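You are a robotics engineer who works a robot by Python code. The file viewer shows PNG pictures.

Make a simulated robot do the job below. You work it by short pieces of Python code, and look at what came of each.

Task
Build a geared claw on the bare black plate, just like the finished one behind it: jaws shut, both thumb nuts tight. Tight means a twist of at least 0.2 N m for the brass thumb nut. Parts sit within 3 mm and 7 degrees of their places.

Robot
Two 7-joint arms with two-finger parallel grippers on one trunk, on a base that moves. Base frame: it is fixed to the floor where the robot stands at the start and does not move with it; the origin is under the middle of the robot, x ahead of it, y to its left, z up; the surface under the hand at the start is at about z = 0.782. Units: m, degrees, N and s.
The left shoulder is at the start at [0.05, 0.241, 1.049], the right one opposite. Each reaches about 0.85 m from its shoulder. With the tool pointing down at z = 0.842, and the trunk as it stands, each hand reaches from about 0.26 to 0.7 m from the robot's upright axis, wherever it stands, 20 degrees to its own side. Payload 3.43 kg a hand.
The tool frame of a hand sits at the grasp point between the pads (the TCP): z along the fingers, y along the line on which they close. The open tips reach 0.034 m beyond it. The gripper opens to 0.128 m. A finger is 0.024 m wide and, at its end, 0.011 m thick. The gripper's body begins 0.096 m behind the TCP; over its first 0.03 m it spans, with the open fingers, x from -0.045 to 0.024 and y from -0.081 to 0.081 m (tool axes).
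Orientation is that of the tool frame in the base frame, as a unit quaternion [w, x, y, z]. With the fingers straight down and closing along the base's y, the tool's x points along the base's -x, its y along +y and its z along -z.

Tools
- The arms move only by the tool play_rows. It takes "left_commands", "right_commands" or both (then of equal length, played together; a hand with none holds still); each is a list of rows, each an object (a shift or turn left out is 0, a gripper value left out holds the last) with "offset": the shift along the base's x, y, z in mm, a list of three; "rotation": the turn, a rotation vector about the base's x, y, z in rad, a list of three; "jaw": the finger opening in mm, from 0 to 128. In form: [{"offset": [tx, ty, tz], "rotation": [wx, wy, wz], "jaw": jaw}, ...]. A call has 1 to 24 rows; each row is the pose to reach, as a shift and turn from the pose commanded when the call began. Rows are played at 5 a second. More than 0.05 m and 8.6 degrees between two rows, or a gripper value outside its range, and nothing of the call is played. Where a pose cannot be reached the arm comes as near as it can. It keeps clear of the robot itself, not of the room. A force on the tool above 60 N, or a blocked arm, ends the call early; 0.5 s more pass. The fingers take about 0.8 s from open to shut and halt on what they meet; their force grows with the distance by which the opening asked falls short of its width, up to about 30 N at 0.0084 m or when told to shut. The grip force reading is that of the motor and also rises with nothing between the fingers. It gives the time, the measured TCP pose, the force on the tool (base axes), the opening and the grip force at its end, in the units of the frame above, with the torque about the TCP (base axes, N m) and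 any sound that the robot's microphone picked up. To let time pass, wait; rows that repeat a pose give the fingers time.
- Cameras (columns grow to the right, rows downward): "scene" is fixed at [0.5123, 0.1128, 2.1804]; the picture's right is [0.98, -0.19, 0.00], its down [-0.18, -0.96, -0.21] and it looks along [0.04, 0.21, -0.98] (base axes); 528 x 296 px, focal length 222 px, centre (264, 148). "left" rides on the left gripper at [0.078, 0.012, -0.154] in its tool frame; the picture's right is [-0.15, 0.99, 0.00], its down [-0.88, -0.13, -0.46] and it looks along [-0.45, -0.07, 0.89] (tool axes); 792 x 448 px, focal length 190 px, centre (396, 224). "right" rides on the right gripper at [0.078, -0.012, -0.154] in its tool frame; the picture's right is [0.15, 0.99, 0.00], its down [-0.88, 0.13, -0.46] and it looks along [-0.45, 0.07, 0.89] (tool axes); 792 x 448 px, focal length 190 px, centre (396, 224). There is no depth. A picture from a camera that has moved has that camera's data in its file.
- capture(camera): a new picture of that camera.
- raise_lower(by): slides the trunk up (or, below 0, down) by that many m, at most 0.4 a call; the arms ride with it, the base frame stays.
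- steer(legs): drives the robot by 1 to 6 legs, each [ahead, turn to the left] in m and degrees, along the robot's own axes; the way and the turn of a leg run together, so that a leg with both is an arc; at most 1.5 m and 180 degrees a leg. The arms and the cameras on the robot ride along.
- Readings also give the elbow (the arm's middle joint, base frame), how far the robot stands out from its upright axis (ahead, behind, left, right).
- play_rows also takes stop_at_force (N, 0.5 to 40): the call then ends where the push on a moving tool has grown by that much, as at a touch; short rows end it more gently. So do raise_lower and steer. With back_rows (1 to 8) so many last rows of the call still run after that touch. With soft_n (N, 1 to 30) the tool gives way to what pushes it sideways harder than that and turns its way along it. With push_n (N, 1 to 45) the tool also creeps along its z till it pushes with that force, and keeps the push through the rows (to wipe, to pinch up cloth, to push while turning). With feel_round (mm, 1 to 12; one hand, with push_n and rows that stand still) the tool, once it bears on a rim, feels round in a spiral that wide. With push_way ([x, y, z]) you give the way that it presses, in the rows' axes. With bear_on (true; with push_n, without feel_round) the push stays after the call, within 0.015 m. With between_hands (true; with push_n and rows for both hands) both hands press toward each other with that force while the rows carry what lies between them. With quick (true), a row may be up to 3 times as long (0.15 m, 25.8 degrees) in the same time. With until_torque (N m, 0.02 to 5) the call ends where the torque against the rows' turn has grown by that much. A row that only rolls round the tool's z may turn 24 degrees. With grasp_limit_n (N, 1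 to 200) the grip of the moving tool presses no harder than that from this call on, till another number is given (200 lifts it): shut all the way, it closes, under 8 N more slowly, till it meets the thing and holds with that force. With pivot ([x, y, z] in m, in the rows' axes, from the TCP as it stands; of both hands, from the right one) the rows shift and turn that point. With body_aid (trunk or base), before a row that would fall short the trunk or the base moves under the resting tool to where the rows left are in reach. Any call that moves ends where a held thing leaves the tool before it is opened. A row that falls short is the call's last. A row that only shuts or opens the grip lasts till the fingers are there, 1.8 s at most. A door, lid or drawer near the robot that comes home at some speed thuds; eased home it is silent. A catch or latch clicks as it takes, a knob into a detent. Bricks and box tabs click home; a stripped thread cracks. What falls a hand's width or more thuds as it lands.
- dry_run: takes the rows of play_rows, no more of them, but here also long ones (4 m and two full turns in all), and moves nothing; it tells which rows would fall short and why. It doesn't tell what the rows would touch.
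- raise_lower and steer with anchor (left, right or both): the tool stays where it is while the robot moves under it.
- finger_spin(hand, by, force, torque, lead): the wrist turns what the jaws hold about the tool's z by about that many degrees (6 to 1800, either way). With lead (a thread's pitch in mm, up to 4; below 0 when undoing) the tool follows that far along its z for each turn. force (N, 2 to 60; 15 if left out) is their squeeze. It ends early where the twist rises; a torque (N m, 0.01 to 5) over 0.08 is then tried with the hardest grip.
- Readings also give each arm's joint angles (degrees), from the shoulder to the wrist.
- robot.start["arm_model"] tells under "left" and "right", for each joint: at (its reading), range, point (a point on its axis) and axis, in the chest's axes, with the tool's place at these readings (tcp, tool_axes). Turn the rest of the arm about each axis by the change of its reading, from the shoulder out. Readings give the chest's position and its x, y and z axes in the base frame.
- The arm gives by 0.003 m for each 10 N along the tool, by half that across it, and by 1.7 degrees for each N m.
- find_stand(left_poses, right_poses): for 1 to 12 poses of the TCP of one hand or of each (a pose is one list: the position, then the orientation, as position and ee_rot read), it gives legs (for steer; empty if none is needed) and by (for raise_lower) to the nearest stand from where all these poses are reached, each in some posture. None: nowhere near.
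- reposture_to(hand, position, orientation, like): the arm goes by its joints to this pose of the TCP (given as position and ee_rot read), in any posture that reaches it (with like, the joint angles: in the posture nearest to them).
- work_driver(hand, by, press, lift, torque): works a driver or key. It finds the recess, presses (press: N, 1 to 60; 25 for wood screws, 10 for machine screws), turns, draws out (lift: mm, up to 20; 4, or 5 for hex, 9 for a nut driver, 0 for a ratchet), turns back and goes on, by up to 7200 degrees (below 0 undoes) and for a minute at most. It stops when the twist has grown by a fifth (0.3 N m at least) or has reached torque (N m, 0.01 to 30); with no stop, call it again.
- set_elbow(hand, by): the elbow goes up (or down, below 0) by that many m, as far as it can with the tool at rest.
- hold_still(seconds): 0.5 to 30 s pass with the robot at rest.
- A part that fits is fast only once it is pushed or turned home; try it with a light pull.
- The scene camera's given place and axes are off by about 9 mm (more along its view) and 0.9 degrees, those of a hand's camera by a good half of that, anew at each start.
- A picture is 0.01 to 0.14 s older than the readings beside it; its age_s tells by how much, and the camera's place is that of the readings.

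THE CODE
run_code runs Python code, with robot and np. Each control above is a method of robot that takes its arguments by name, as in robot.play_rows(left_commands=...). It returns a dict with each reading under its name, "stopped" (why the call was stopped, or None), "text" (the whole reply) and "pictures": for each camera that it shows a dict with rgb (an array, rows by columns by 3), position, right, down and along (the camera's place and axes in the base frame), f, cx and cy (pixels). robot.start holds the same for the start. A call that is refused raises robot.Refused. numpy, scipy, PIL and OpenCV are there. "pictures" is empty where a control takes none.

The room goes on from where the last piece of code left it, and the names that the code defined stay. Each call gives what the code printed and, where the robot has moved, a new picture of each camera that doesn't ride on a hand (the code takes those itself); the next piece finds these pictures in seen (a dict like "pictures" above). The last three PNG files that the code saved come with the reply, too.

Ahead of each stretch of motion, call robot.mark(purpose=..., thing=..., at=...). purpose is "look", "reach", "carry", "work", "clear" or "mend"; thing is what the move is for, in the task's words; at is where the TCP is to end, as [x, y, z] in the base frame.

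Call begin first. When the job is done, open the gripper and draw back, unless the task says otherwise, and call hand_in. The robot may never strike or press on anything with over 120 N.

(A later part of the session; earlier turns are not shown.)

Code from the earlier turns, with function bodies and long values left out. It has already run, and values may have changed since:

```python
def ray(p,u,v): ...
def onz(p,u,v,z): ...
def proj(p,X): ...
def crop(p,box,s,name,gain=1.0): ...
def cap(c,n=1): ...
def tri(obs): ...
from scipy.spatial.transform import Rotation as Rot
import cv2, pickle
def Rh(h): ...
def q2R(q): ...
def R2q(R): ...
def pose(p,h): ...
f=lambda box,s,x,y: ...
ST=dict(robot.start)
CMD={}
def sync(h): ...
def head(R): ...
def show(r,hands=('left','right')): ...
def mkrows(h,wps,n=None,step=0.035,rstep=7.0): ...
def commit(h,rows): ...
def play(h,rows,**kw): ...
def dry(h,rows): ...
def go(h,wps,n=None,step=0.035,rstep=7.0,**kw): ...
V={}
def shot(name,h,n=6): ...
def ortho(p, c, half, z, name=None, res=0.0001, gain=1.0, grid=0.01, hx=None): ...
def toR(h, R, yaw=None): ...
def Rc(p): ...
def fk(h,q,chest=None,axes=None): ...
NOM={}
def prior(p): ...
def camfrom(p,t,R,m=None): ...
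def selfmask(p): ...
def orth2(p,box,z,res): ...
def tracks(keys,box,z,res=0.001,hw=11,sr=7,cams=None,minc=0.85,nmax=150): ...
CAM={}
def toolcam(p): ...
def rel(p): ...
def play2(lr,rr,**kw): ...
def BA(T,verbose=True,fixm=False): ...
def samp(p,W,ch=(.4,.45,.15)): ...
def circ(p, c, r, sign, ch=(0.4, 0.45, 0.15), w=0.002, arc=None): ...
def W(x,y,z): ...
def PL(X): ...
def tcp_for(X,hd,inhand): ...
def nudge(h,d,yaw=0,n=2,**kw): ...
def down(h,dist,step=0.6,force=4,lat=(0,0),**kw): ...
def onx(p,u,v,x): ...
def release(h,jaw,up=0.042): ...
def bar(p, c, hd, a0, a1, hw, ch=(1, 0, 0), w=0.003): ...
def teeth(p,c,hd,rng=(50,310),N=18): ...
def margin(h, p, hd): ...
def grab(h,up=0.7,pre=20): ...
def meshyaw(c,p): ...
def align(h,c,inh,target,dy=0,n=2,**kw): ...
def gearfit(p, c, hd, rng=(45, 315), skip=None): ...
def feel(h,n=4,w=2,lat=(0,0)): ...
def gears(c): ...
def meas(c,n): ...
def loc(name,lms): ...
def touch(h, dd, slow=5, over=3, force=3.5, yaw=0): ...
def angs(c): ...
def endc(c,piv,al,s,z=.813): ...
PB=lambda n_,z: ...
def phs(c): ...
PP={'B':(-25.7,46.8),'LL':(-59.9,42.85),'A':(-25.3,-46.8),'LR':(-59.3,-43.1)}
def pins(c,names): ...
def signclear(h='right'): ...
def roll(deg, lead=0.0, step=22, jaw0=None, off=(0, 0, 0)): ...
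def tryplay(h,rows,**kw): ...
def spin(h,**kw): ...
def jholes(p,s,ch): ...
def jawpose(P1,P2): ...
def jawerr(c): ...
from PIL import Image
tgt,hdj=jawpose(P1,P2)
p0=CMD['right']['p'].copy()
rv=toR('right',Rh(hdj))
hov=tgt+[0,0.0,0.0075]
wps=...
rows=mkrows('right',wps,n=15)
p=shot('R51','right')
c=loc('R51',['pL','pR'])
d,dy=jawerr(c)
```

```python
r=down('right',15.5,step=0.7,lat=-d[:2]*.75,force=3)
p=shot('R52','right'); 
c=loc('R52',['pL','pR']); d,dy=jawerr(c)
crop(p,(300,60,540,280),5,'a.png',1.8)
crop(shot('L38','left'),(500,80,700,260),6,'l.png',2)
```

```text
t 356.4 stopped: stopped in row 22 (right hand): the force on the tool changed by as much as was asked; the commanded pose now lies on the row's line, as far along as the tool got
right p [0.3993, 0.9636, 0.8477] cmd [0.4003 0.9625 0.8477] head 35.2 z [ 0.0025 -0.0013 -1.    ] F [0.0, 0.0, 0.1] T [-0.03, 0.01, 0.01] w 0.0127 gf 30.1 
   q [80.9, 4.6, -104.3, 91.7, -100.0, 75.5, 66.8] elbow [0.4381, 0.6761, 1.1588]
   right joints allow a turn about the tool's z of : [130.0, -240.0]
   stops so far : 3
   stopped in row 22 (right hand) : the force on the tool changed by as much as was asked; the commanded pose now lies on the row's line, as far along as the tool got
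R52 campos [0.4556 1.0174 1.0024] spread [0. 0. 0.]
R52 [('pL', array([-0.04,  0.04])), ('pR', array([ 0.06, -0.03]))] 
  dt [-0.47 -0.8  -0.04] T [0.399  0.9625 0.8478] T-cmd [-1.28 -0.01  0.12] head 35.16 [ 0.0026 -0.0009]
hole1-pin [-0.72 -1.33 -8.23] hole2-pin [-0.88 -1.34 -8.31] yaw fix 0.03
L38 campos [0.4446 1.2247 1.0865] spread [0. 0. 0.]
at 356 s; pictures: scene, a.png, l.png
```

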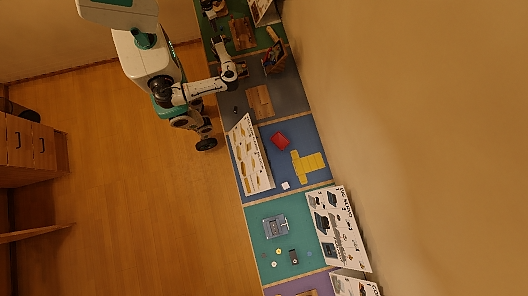

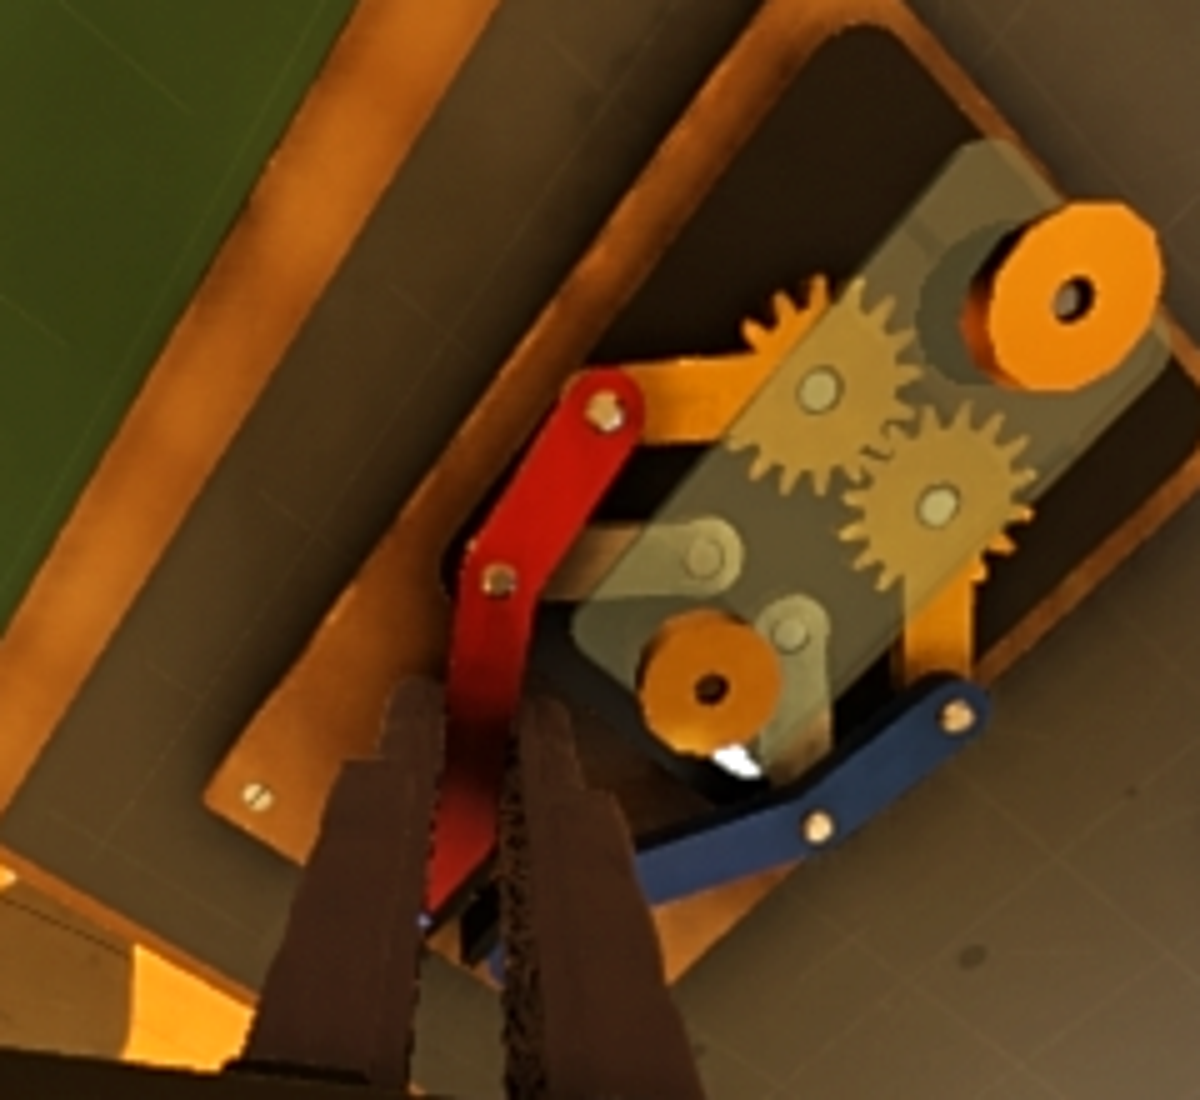

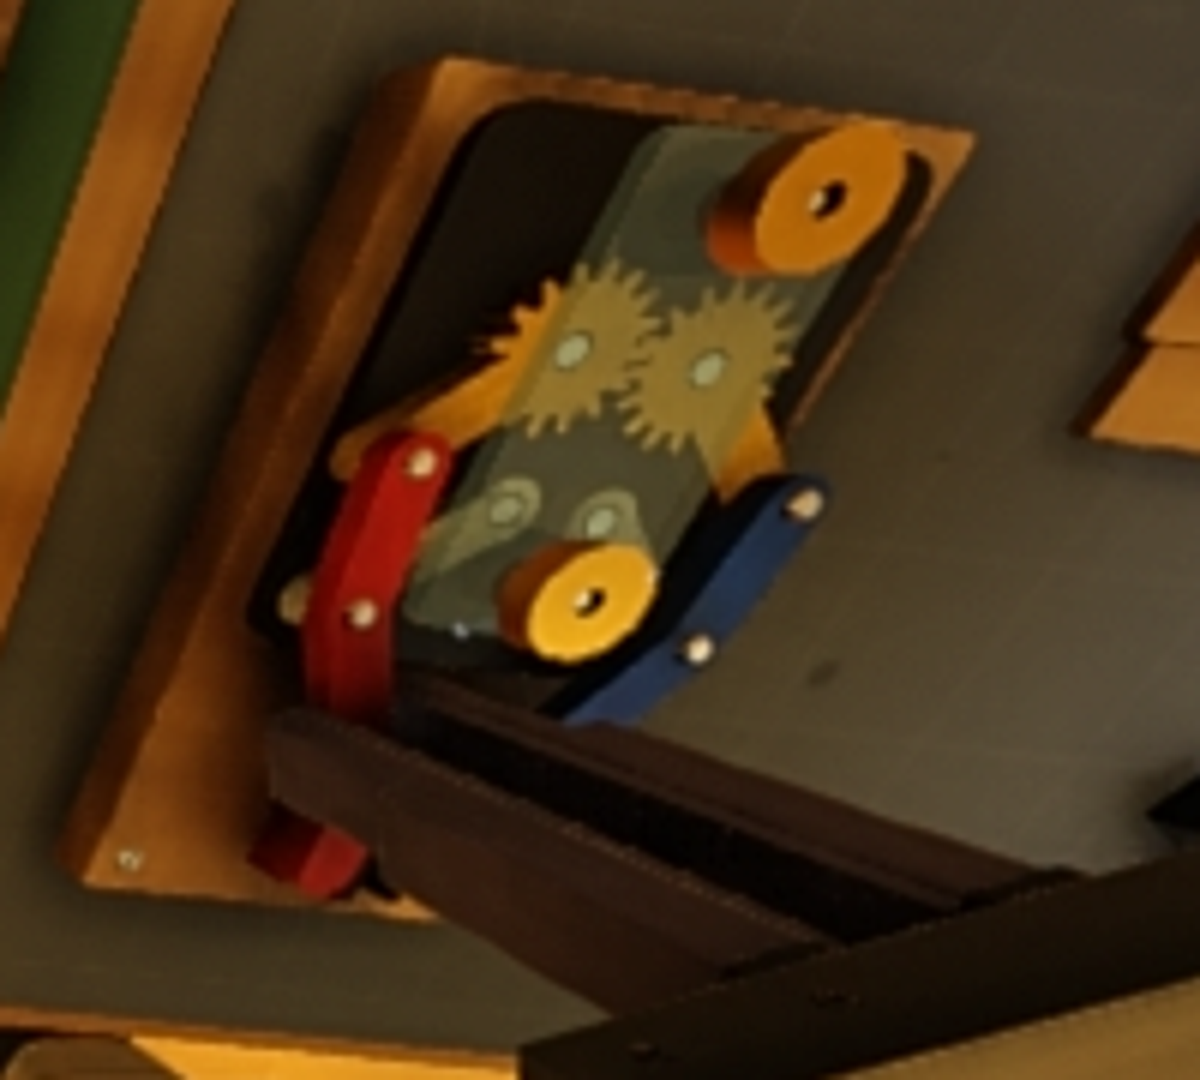

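```python
above=W(-121,0,0.875)
robot.mark(purpose='clear',thing='red jaw',at=[float(x) for x in above])
p0=CMD['right']['p'].copy(); rv=np.radians(np.array(toR('right',Rh(5.5)))); dd=(above-p0)*1e3
rows=[dict(offset=[0,0,0],jaw=19),dict(offset=[0,0,0.3],jaw=19),dict(offset=[0,0,3],jaw=19),dict(offset=[0,0,11],jaw=19),dict(offset=[0,0,22],jaw=19)]
for f,z in [(.1,28),(.32,30),(.56,30),(.78,29),(.93,28),(1,dd[2])]:
    rows.append(dict(offset=[float(dd[0]*f),float(dd[1]*f),float(z)],rotation=[float(x) for x in rv*f],jaw=float(19+f*43)))
print(robot.dry_run(right_commands=rows)['text'])
play('right',rows)
p=shot('R53','right'); c=loc('R53',['pL','pR'])
crop(p,(280,60,520,280),5,'a.png',1.8)
ortho(c,tuple(W(-70,0,0)[:2]),0.07,0.8225,'o.png',gain=1.8,hx=5.5)
crop(shot('L39','left'),(500,80,700,260),6,'l.png',2)
```

```text
every row is in reach
t 359.5 stopped: None
right p [0.371, 0.9374, 0.8741] cmd [0.3727 0.9365 0.875 ] head 5.4 z [ 0.0021 -0.0019 -1.    ] F [-0.5, 0.1, 0.2] T [0.01, 0.0, 0.01] w 0.0618 gf 0.1 
   q [82.1, 9.3, -101.7, 103.3, -100.9, 79.3, 102.8] elbow [0.4438, 0.6506, 1.1701]
   right joints allow a turn about the tool's z of : [70.0, -270.0]
   stops so far : 3
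R53 campos [0.4472 0.9548 1.0296] spread [0. 0. 0.]
R53 [('pL', array([ 0.05, -0.  ])), ('pR', array([-0.02,  0.  ]))] 
  dt [-1.26  0.09 -0.1 ] T [0.3702 0.9367 0.8746] T-cmd [-2.47  0.22 -0.38] head 5.51 [ 0.0016 -0.0011]

Python died in this piece (out of memory, or a crash in a library). The names are as they were before it; the robot is as its last call left it.
at 359 s; pictures: scene, a.png
```

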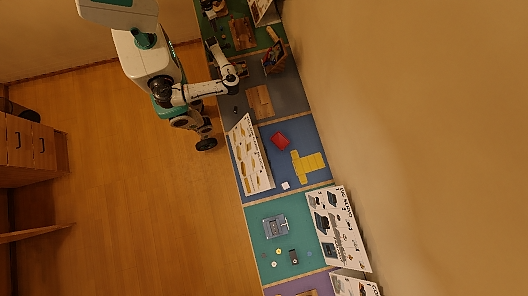

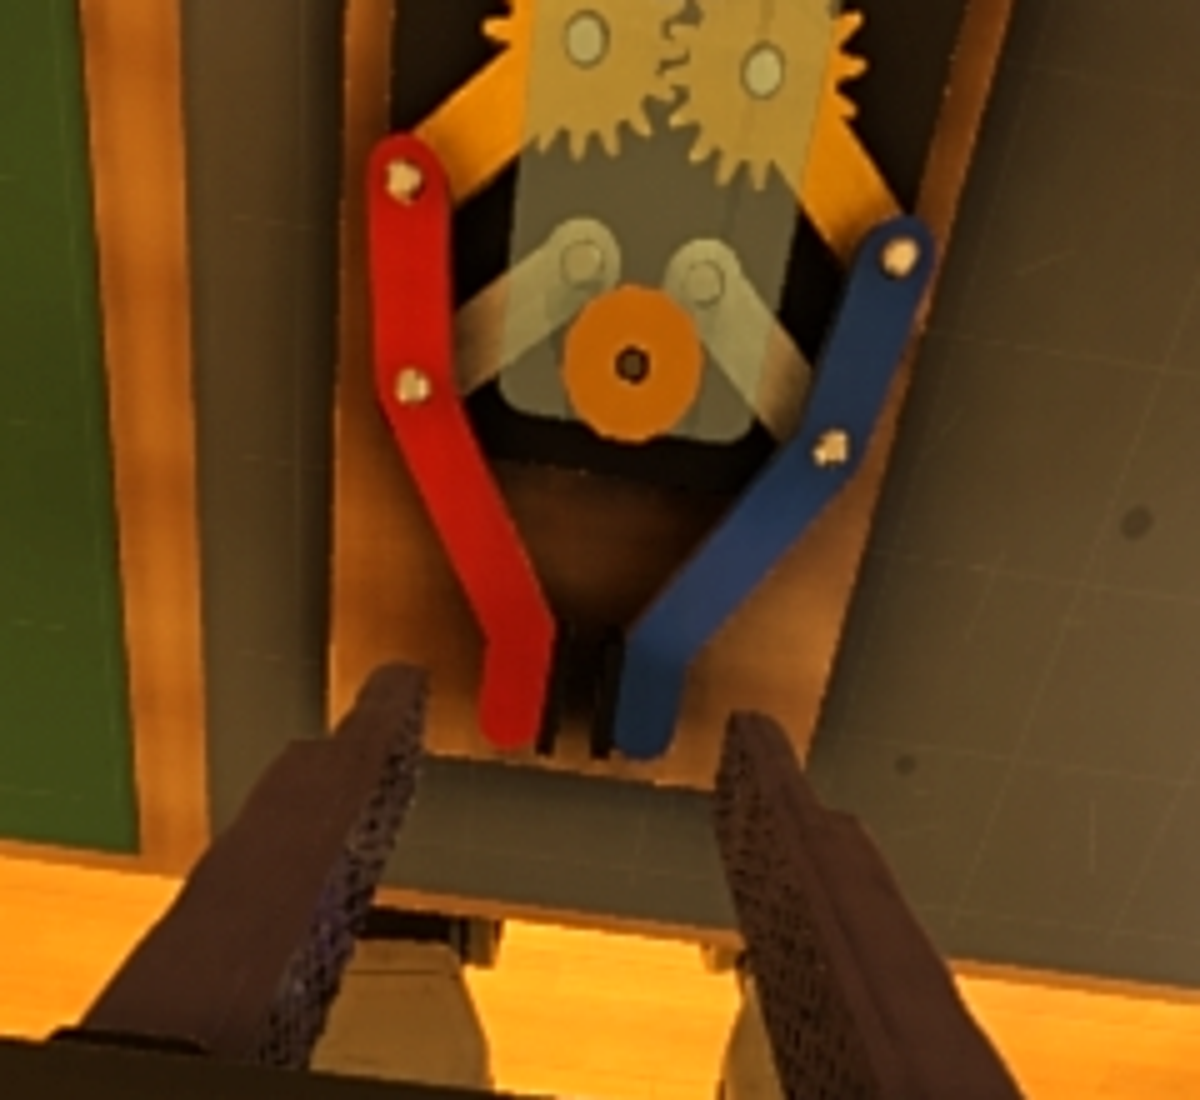

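```python
import gc,resource
print(resource.getrusage(resource.RUSAGE_SELF).ru_maxrss/1e3, len(V), len(CAM))
for D in (V,CAM):
    for k_,v_ in D.items():
        if isinstance(v_,dict) and 'rgbf' in v_ and k_ not in ('R52','L38'): del v_['rgbf']
gc.collect()
r=robot.capture(camera='right'); print([k for k in r.keys()]); print(r['text'][:1500])
```

```text
984.988 93 65
['stopped', 'text', 'taken', 'pictures']
taken
at 359 s; pictures: none, as the robot has not moved
```

```python
above=W(-121,0,0.875)
CMD['right']=dict(p=above.copy(),R=Rh(5.5),jaw=62.0)
ST['right_position']=[0.371,0.9374,0.8741]; ST['right_joint angles']=[82.1,9.3,-101.7,103.3,-100.9,79.3,102.8]; ST['right_gripper_width']=0.0618
p=shot('R53','right'); R1=Rc(p)@NOM['right']['R'].T
q_=Rot.from_matrix(R1).as_quat(); ST['right_ee_rot']=[q_[3],*q_[:3]]; p['tR']=R1
c=loc('R53',['pL','pR'])
def portho(c,xr,yr,z,name,res=0.125,gain=1.8):
    xs=np.arange(xr[1],xr[0],-res); ys=np.arange(yr[1],yr[0],-res); X,Y=np.meshgrid(xs,ys,indexing='ij')
    o0=W(0,0,z); ex=W(1,0,z)-o0; ey=W(0,1,z)-o0
    uv=proj(c,o0+X[...,None]*ex+Y[...,None]*ey)-0.5
    im=cv2.remap(c.get('rgbf',c['rgb']).astype(np.float32),uv[...,0].astype(np.float32),uv[...,1].astype(np.float32),cv2.INTER_CUBIC)
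    o=np.clip(im*gain,0,255).astype(np.uint8).copy()
    for gx in range(int(np.ceil(xr[0]/10))*10,xr[1],10):
        r_=int((xr[1]-gx)/res); cv2.putText(o,str(gx),(2,r_+4),0,0.45,(255,255,255),1)
        for gy in range(int(np.ceil(yr[0]/10))*10,yr[1],10):
            c_=int((yr[1]-gy)/res); cv2.drawMarker(o,(c_,r_),(0,255,255),cv2.MARKER_CROSS,7,1); cv2.putText(o,str(gy),(c_-12,14),0,0.45,(255,255,255),1)
    Image.fromarray(o).save(name)
portho(c,(-150,20),(-65,65),0.8225,'o.png')
print(PL(c['T']), PP)
crop(shot('L39','left'),(500,80,700,260),6,'l.png',2)
```

```text
R53 campos [0.4472 0.9548 1.0296] spread [0. 0. 0.]
R53 [('pL', array([ 0.03, -0.01])), ('pR', array([0.  , 0.01]))] 
  dt [-1.22 -0.06 -0.09] T [0.3702 0.9366 0.8746] T-cmd [-2.44  0.07 -0.39] head 5.57 [ 0.0014 -0.0007]
[-123.419     0.3035] {'B': (-25.85, 46.35), 'LL': (-59.9, 42.85), 'A': (-25.25, -46.95), 'LR': (-59.25, -43.2)}
L39 campos [0.4446 1.2248 1.0864] spread [0. 0. 0.]
at 359 s; pictures: o.png, l.png
```

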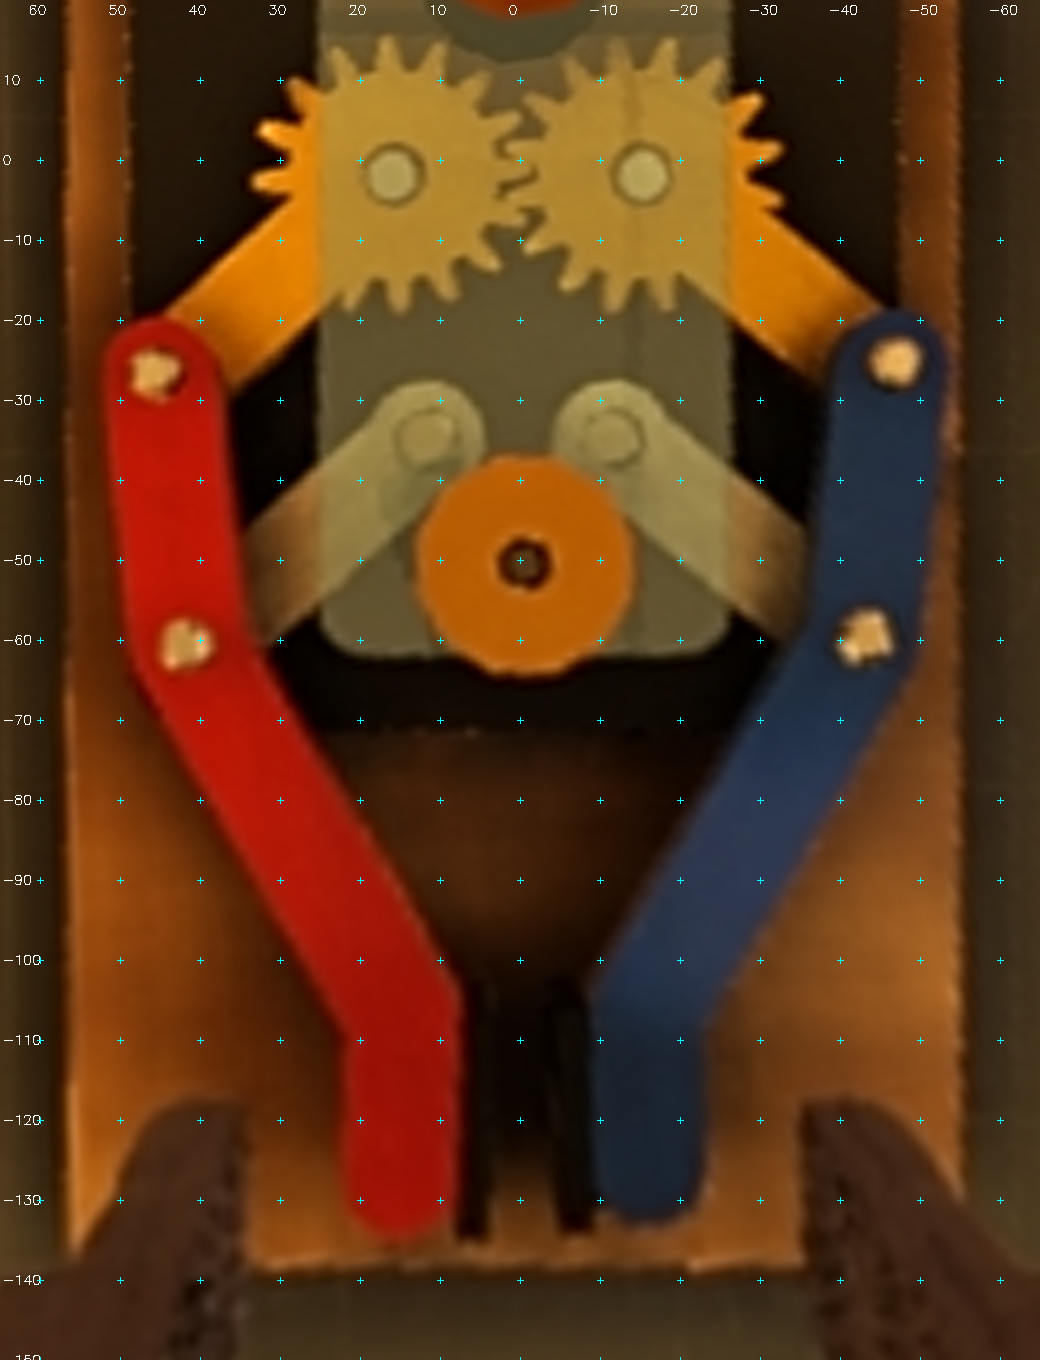

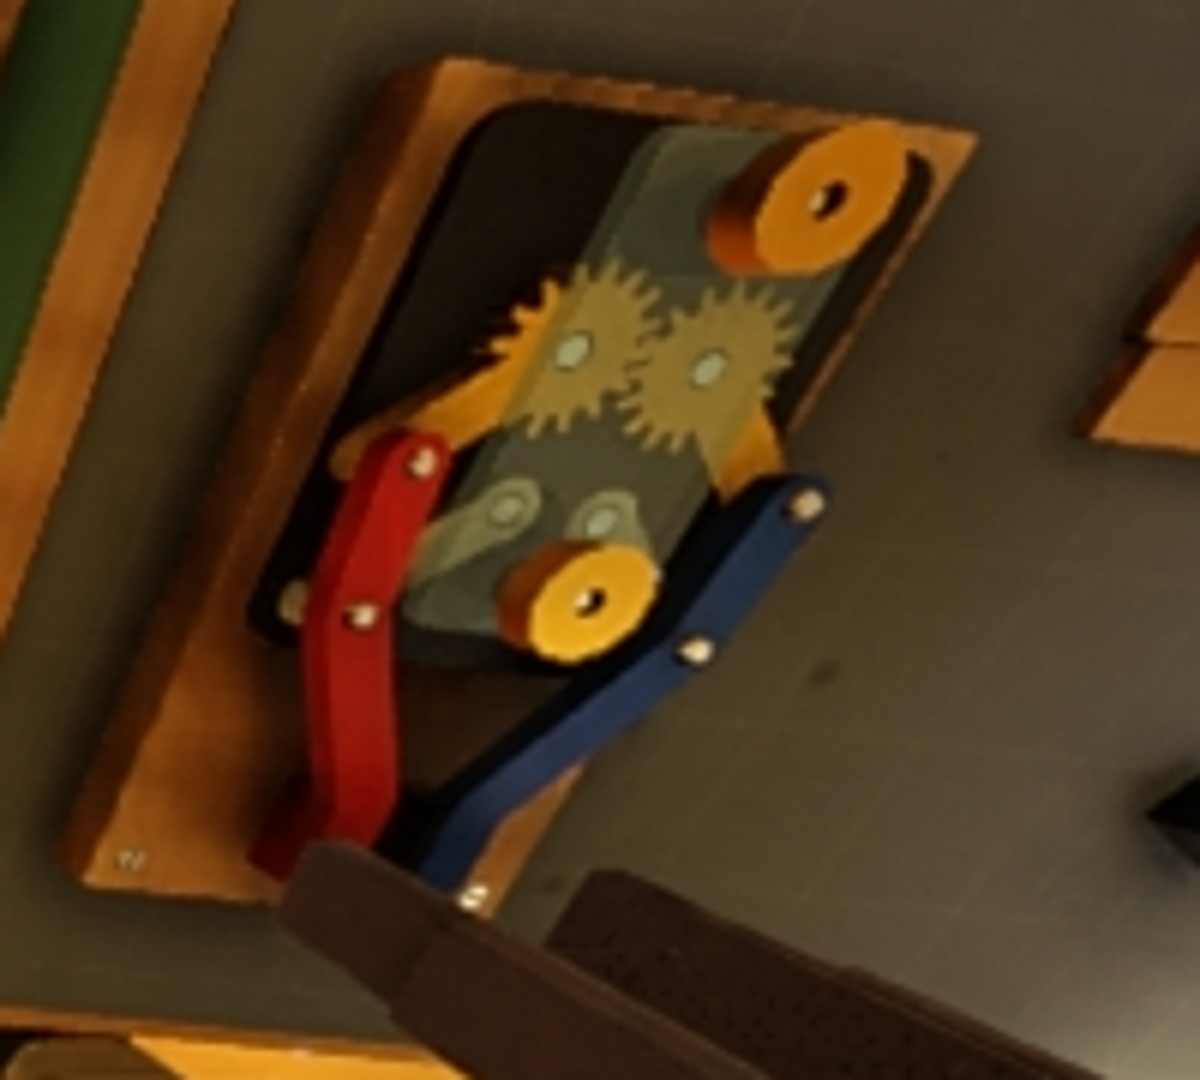

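```python
ex=(W(1,0,0)-W(0,0,0))*1e3
pin=W(-120.5,-0.4,0.843)
robot.mark(purpose='reach',thing='jaws of the claw',at=[float(x) for x in pin])
go('right',[(pin,0,53)],n=5)
robot.mark(purpose='work',thing='jaws of the claw',at=[float(x) for x in W(-124.5,-0.4,0.843)])
rows=[dict(offset=[float(v) for v in ex*s],jaw=j) for s,j in [(0,49.5),(0,46),(-0.2,42.8),(-1.2,39.6),(-2.6,36.4),(-3.6,33.2),(-4,33.2)]]
play('right',rows,grasp_limit_n=10)
p=shot('R54','right'); c=loc('R54',['pL','pR']); print(PL(c['T']))
portho(c,(-150,20),(-65,65),0.8225,'o.png',gain=2.4)
crop(shot('L40','left'),(500,80,700,260),6,'l.png',2)
```

```text
t 360.7 stopped: None
right p [0.3722, 0.9361, 0.843] cmd [0.3732 0.9362 0.843 ] head 5.5 z [ 0.0001 -0.002  -1.    ] F [-0.2, -0.5, -0.5] T [0.04, -0.02, 0.03] w 0.0535 gf 0.0 
   q [78.9, 8.8, -104.3, 100.7, -104.1, 76.7, 101.8] elbow [0.4401, 0.6525, 1.1532]
   right joints allow a turn about the tool's z of : [70.0, -270.0]
   stops so far : 3
t 363.3 stopped: None
right p [0.3709, 0.9372, 0.8429] cmd [0.3692 0.9358 0.843 ] head 5.4 z [ 0.0001 -0.002  -1.    ] F [-0.1, -0.3, -0.4] T [0.01, -0.01, -0.07] w 0.0365 gf 8.8 
   q [78.9, 8.6, -104.3, 101.0, -104.2, 76.8, 102.4] elbow [0.4432, 0.6528, 1.1536]
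   right joints allow a turn about the tool's z of : [70.0, -270.0]
   stops so far : 3
R54 campos [0.4451 0.9553 0.9972] spread [0. 0. 0.]
R54 [('pL', array([-0.02,  0.01])), ('pR', array([ 0.05, -0.01]))] 
  dt [-1.24 -0.06 -0.18] T [0.3689 0.9366 0.8427] T-cmd [-0.33  0.82 -0.26] head 5.47 [-0.0004 -0.0025]
[-124.7453    0.4504]
L40 campos [0.4446 1.2247 1.0865] spread [0. 0. 0.]
at 363 s; pictures: scene, o.png, l.png
```

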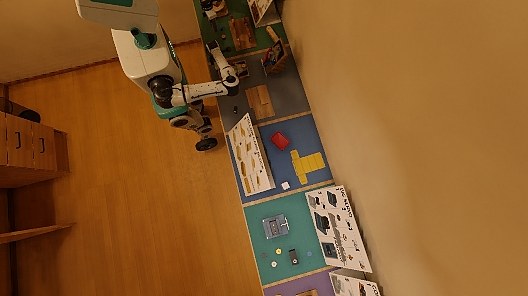

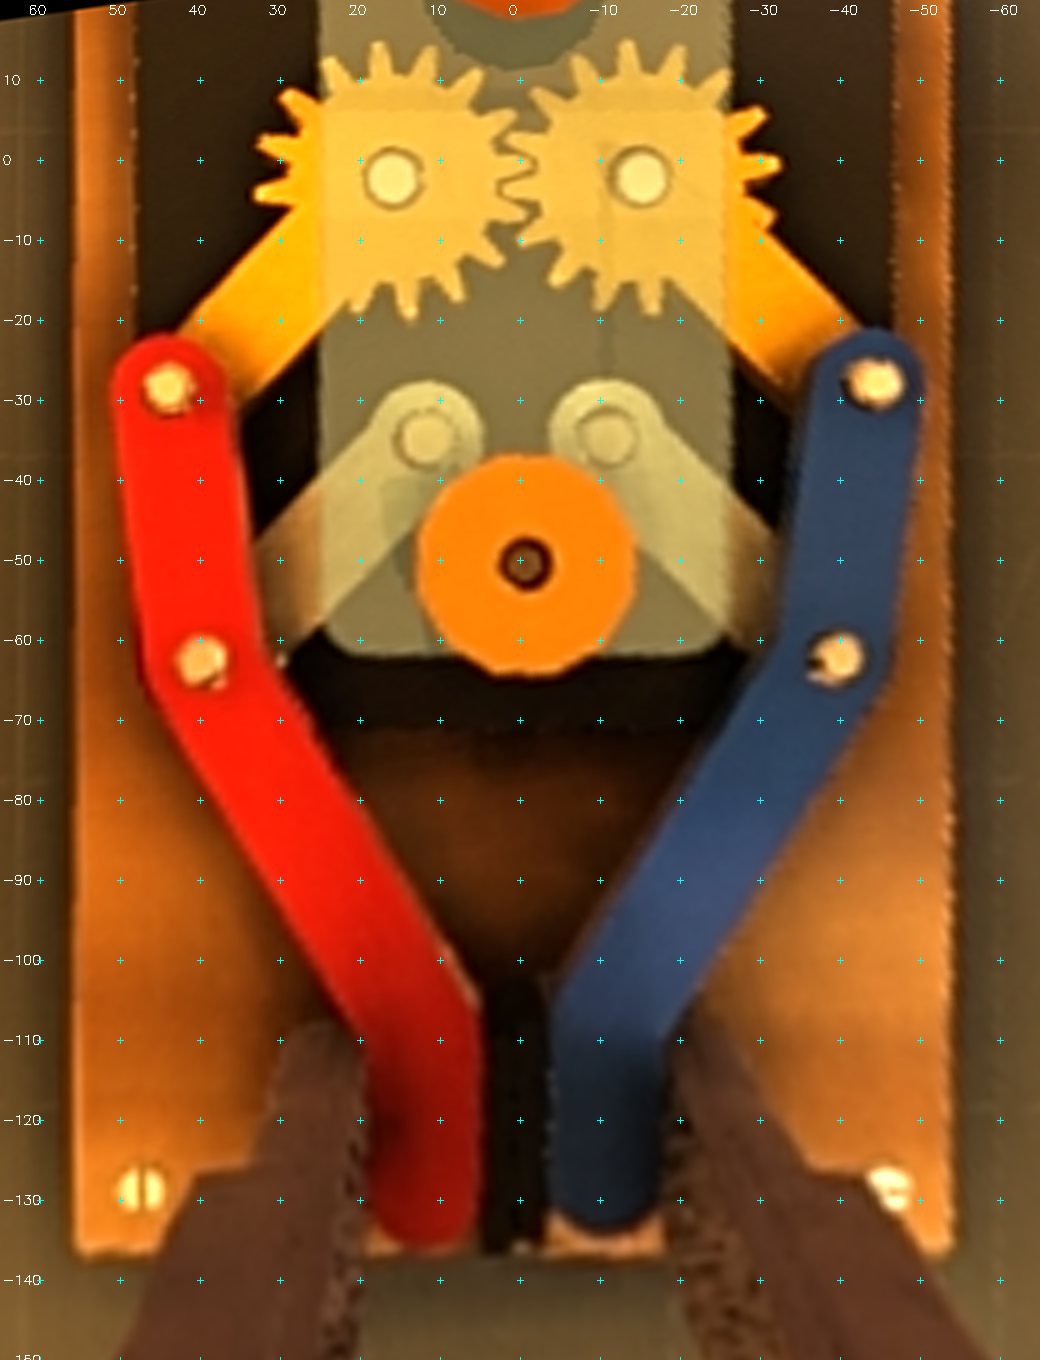

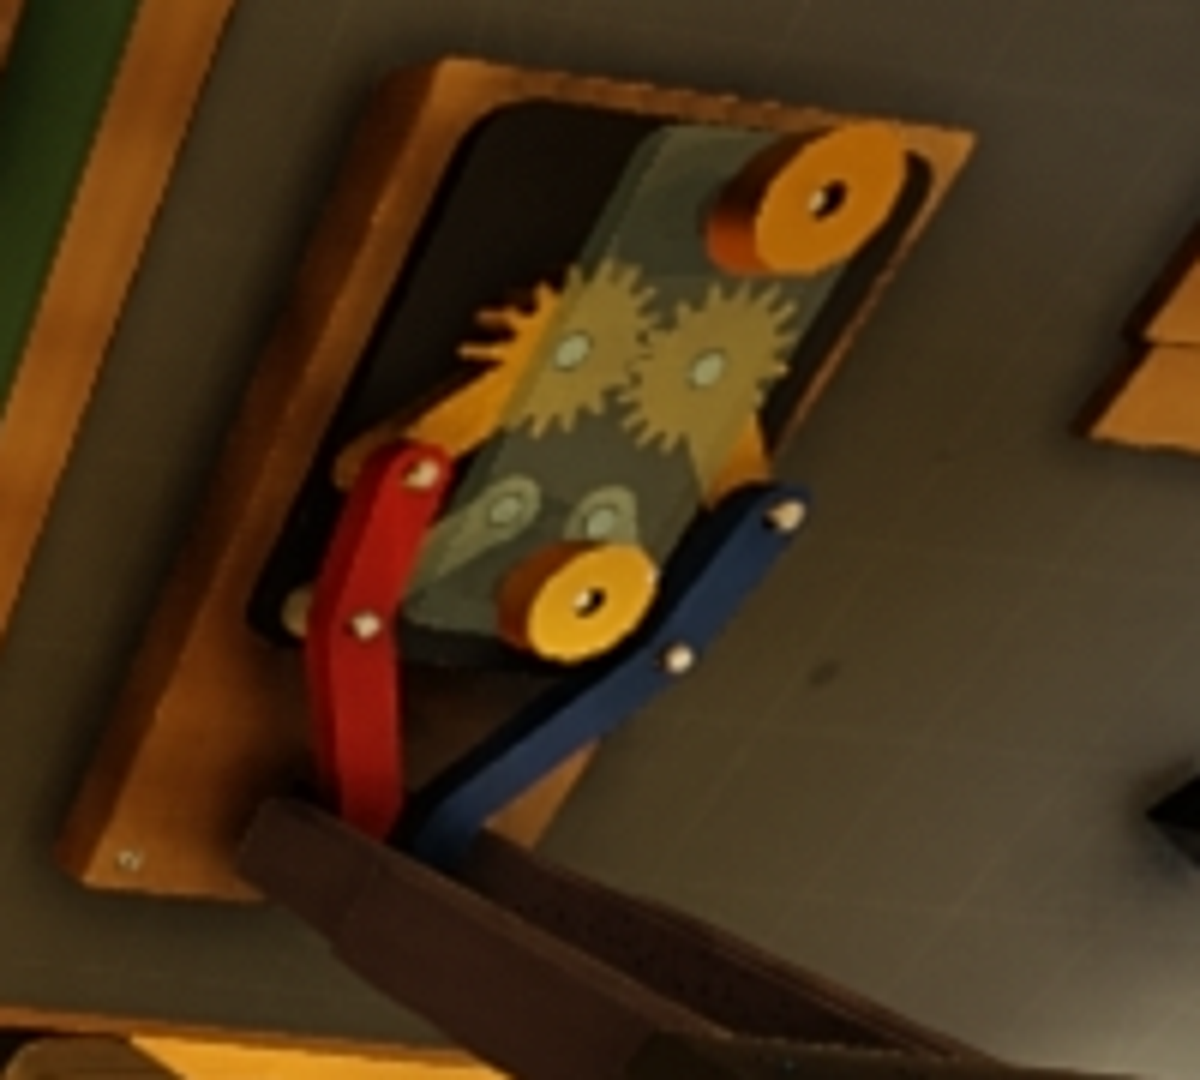

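```python
fin=W(-135,-10,0.975)
robot.mark(purpose='clear',thing='geared claw',at=[float(x) for x in fin])
play('right',[dict(offset=[0,0,0],jaw=44),dict(offset=[0,0,0.5],jaw=54),dict(offset=[0,0,4],jaw=62),dict(offset=[0,0,14],jaw=70),dict(offset=[0,0,28],jaw=76)],grasp_limit_n=200)
p=shot('R55','right'); c=loc('R55',['pL','pR']); print(PL(c['T']))
portho(c,(-150,20),(-65,65),0.8225,'o.png',gain=2.4)
crop(shot('L41','left'),(500,80,700,260),6,'l.png',2)
```

```text
t 365.6 stopped: None
right p [0.3698, 0.9354, 0.8701] cmd [0.3692 0.9358 0.871 ] head 5.4 z [ 0.0001 -0.002  -1.    ] F [0.0, -0.3, -0.4] T [-0.03, 0.01, -0.02] w 0.0764 gf 0.1 
   q [81.4, 9.4, -101.9, 103.6, -101.6, 79.2, 103.0] elbow [0.4458, 0.651, 1.1699]
   right joints allow a turn about the tool's z of : [70.0, -270.0]
   stops so far : 3
R55 campos [0.4448 0.9551 1.0263] spread [0. 0. 0.]
R55 [('pL', array([-0.04,  0.02])), ('pR', array([ 0.05, -0.01]))] 
  dt [-1.2  -0.42 -0.18] T [0.3682 0.9353 0.8707] T-cmd [-1.07 -0.5  -0.3 ] head 5.44 [ 0.0006 -0.0013]
[-125.6154   -0.7949]
L41 campos [0.4447 1.2247 1.0864] spread [0. 0. 0.]
at 366 s; pictures: scene, o.png, l.png
```

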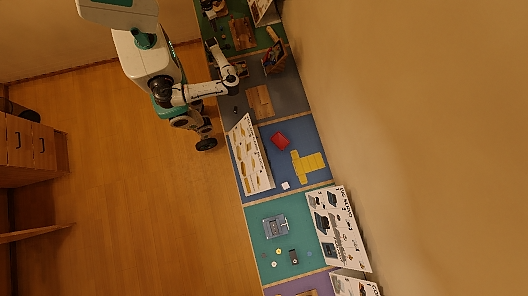

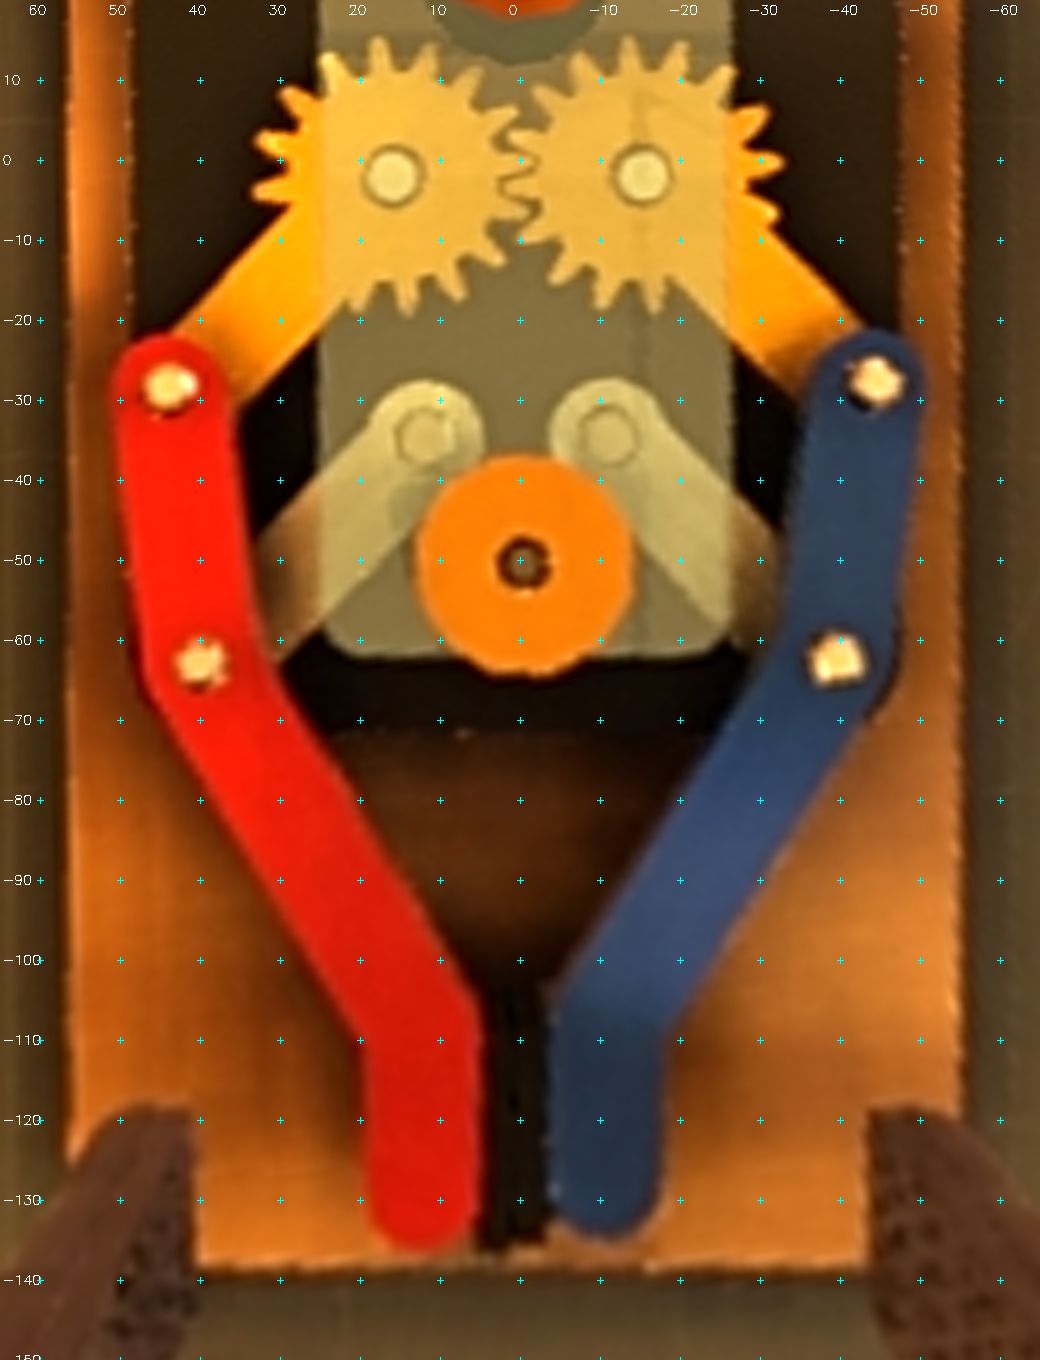

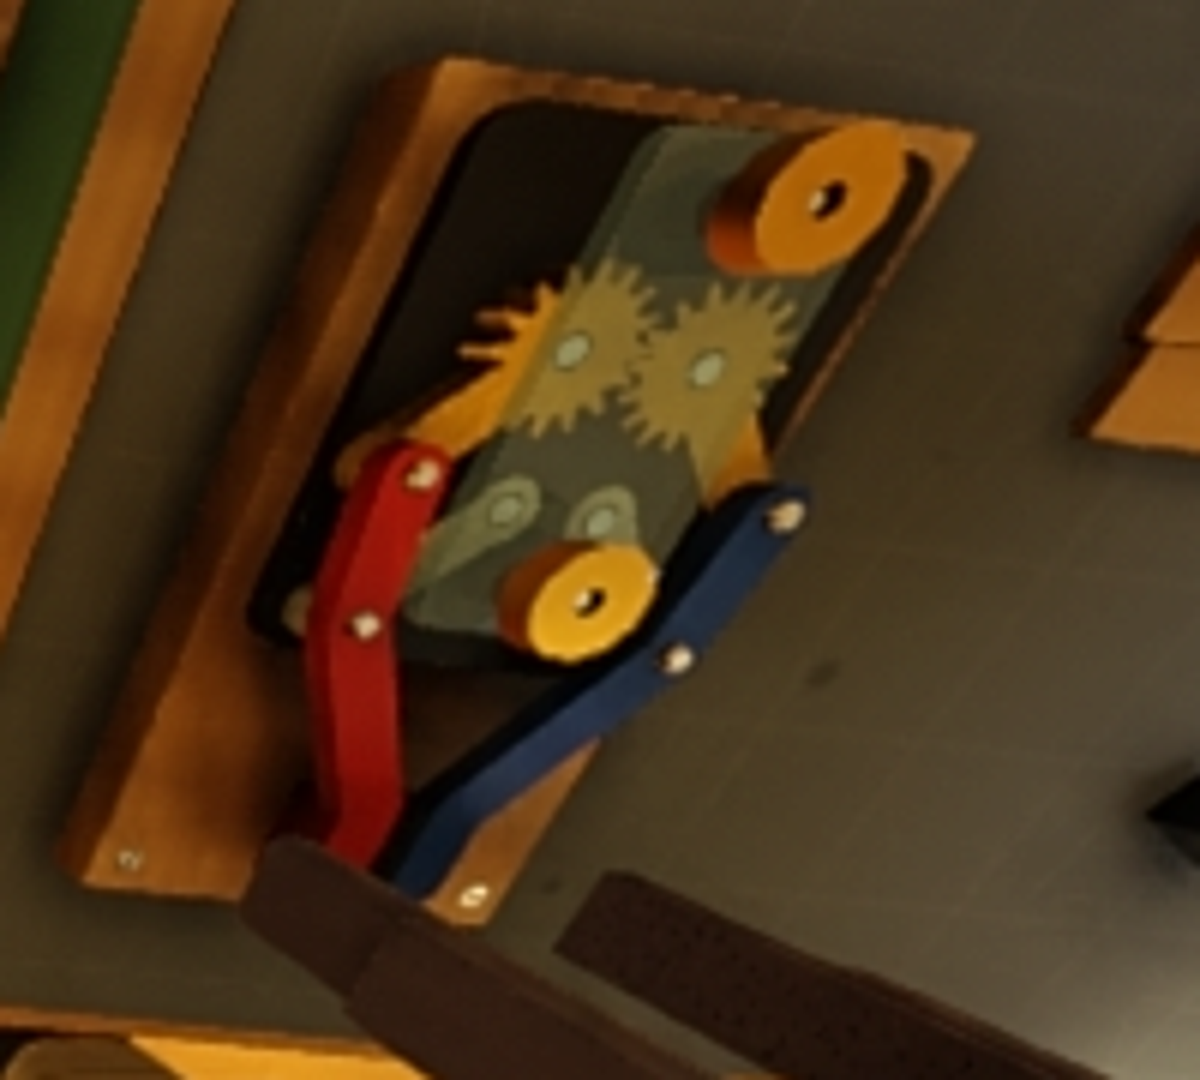

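```python
rows=mkrows('right',[(fin,0,90)],n=6)
t_=robot.dry_run(right_commands=rows)['text']; print(t_)
if 'every row' in t_:
    play('right',rows)
p=shot('R56','right'); Image.fromarray(np.clip(p['rgbf']*1.5,0,255).astype(np.uint8)).resize((1584,896),Image.LANCZOS).save('a.png')
pl=shot('L42','left'); Image.fromarray(np.clip(pl['rgbf']*1.7,0,255).astype(np.uint8)).resize((1584,896),Image.LANCZOS).save('l.png')
print(list(V.keys()))
```

```text
every row is in reach
t 367.3 stopped: None
right p [0.3592, 0.9256, 0.9745] cmd [0.3597 0.9252 0.975 ] head 5.4 z [ 0.0022 -0.0039 -1.    ] F [0.4, 0.6, 0.3] T [-0.03, -0.02, 0.0] w 0.0893 gf 0.0 
   q [91.8, 11.6, -92.8, 110.5, -89.2, 87.3, 105.8] elbow [0.4493, 0.6392, 1.2236]
   right joints allow a turn about the tool's z of : [60.0, -270.0]
   stops so far : 3
R56 campos [0.435  0.9454 1.1299] spread [0. 0. 0.]
L42 campos [0.4446 1.2247 1.0865] spread [0. 0. 0.]
['R0', 'L0', 'R1', 'R2', 'L1', 'R3', 'R4', 'R5', 'R6', 'R7', 'R8', 'R9', 'L2', 'R10', 'L3', 'R11', 'L4', 'R12', 'L5', 'R13', 'L6', 'R14', 'R15', 'R16', 'R17', 'R18', 'L7', 'L8', 'L9', 'L10', 'L11', 'L11b', 'L12', 'L13', 'L14', 'R19', 'R20', 'R21', 'R22', 'R23', 'R24', 'R25', 'R26', 'R27', 'R28', 'R29', 'R30', 'R31', 'R32', 'R33', 'R34', 'R35', 'R36', 'R37', 'R38', 'R39', 'R40', 'L15', 'L16', 'L17', 'L18', 'L19', 'L20', 'L21', 'L22', 'L23', 'L24', 'L25', 'L26', 'L27', 'L28', 'L29', 'L30', 'L31', 'L32', 'L33', 'R41', 'R42', 'R43', 'R44', 'R45', 'R46', 'L34', 'R47', 'L35', 'R48', 'R49', 'R50', 'L36', 'R51', 'L37', 'R52', 'L38', 'R53', 'L39', 'R54', 'L40', 'R55', 'L41', 'R56', 'L42']
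at 367 s; pictures: scene, a.png, l.png
```

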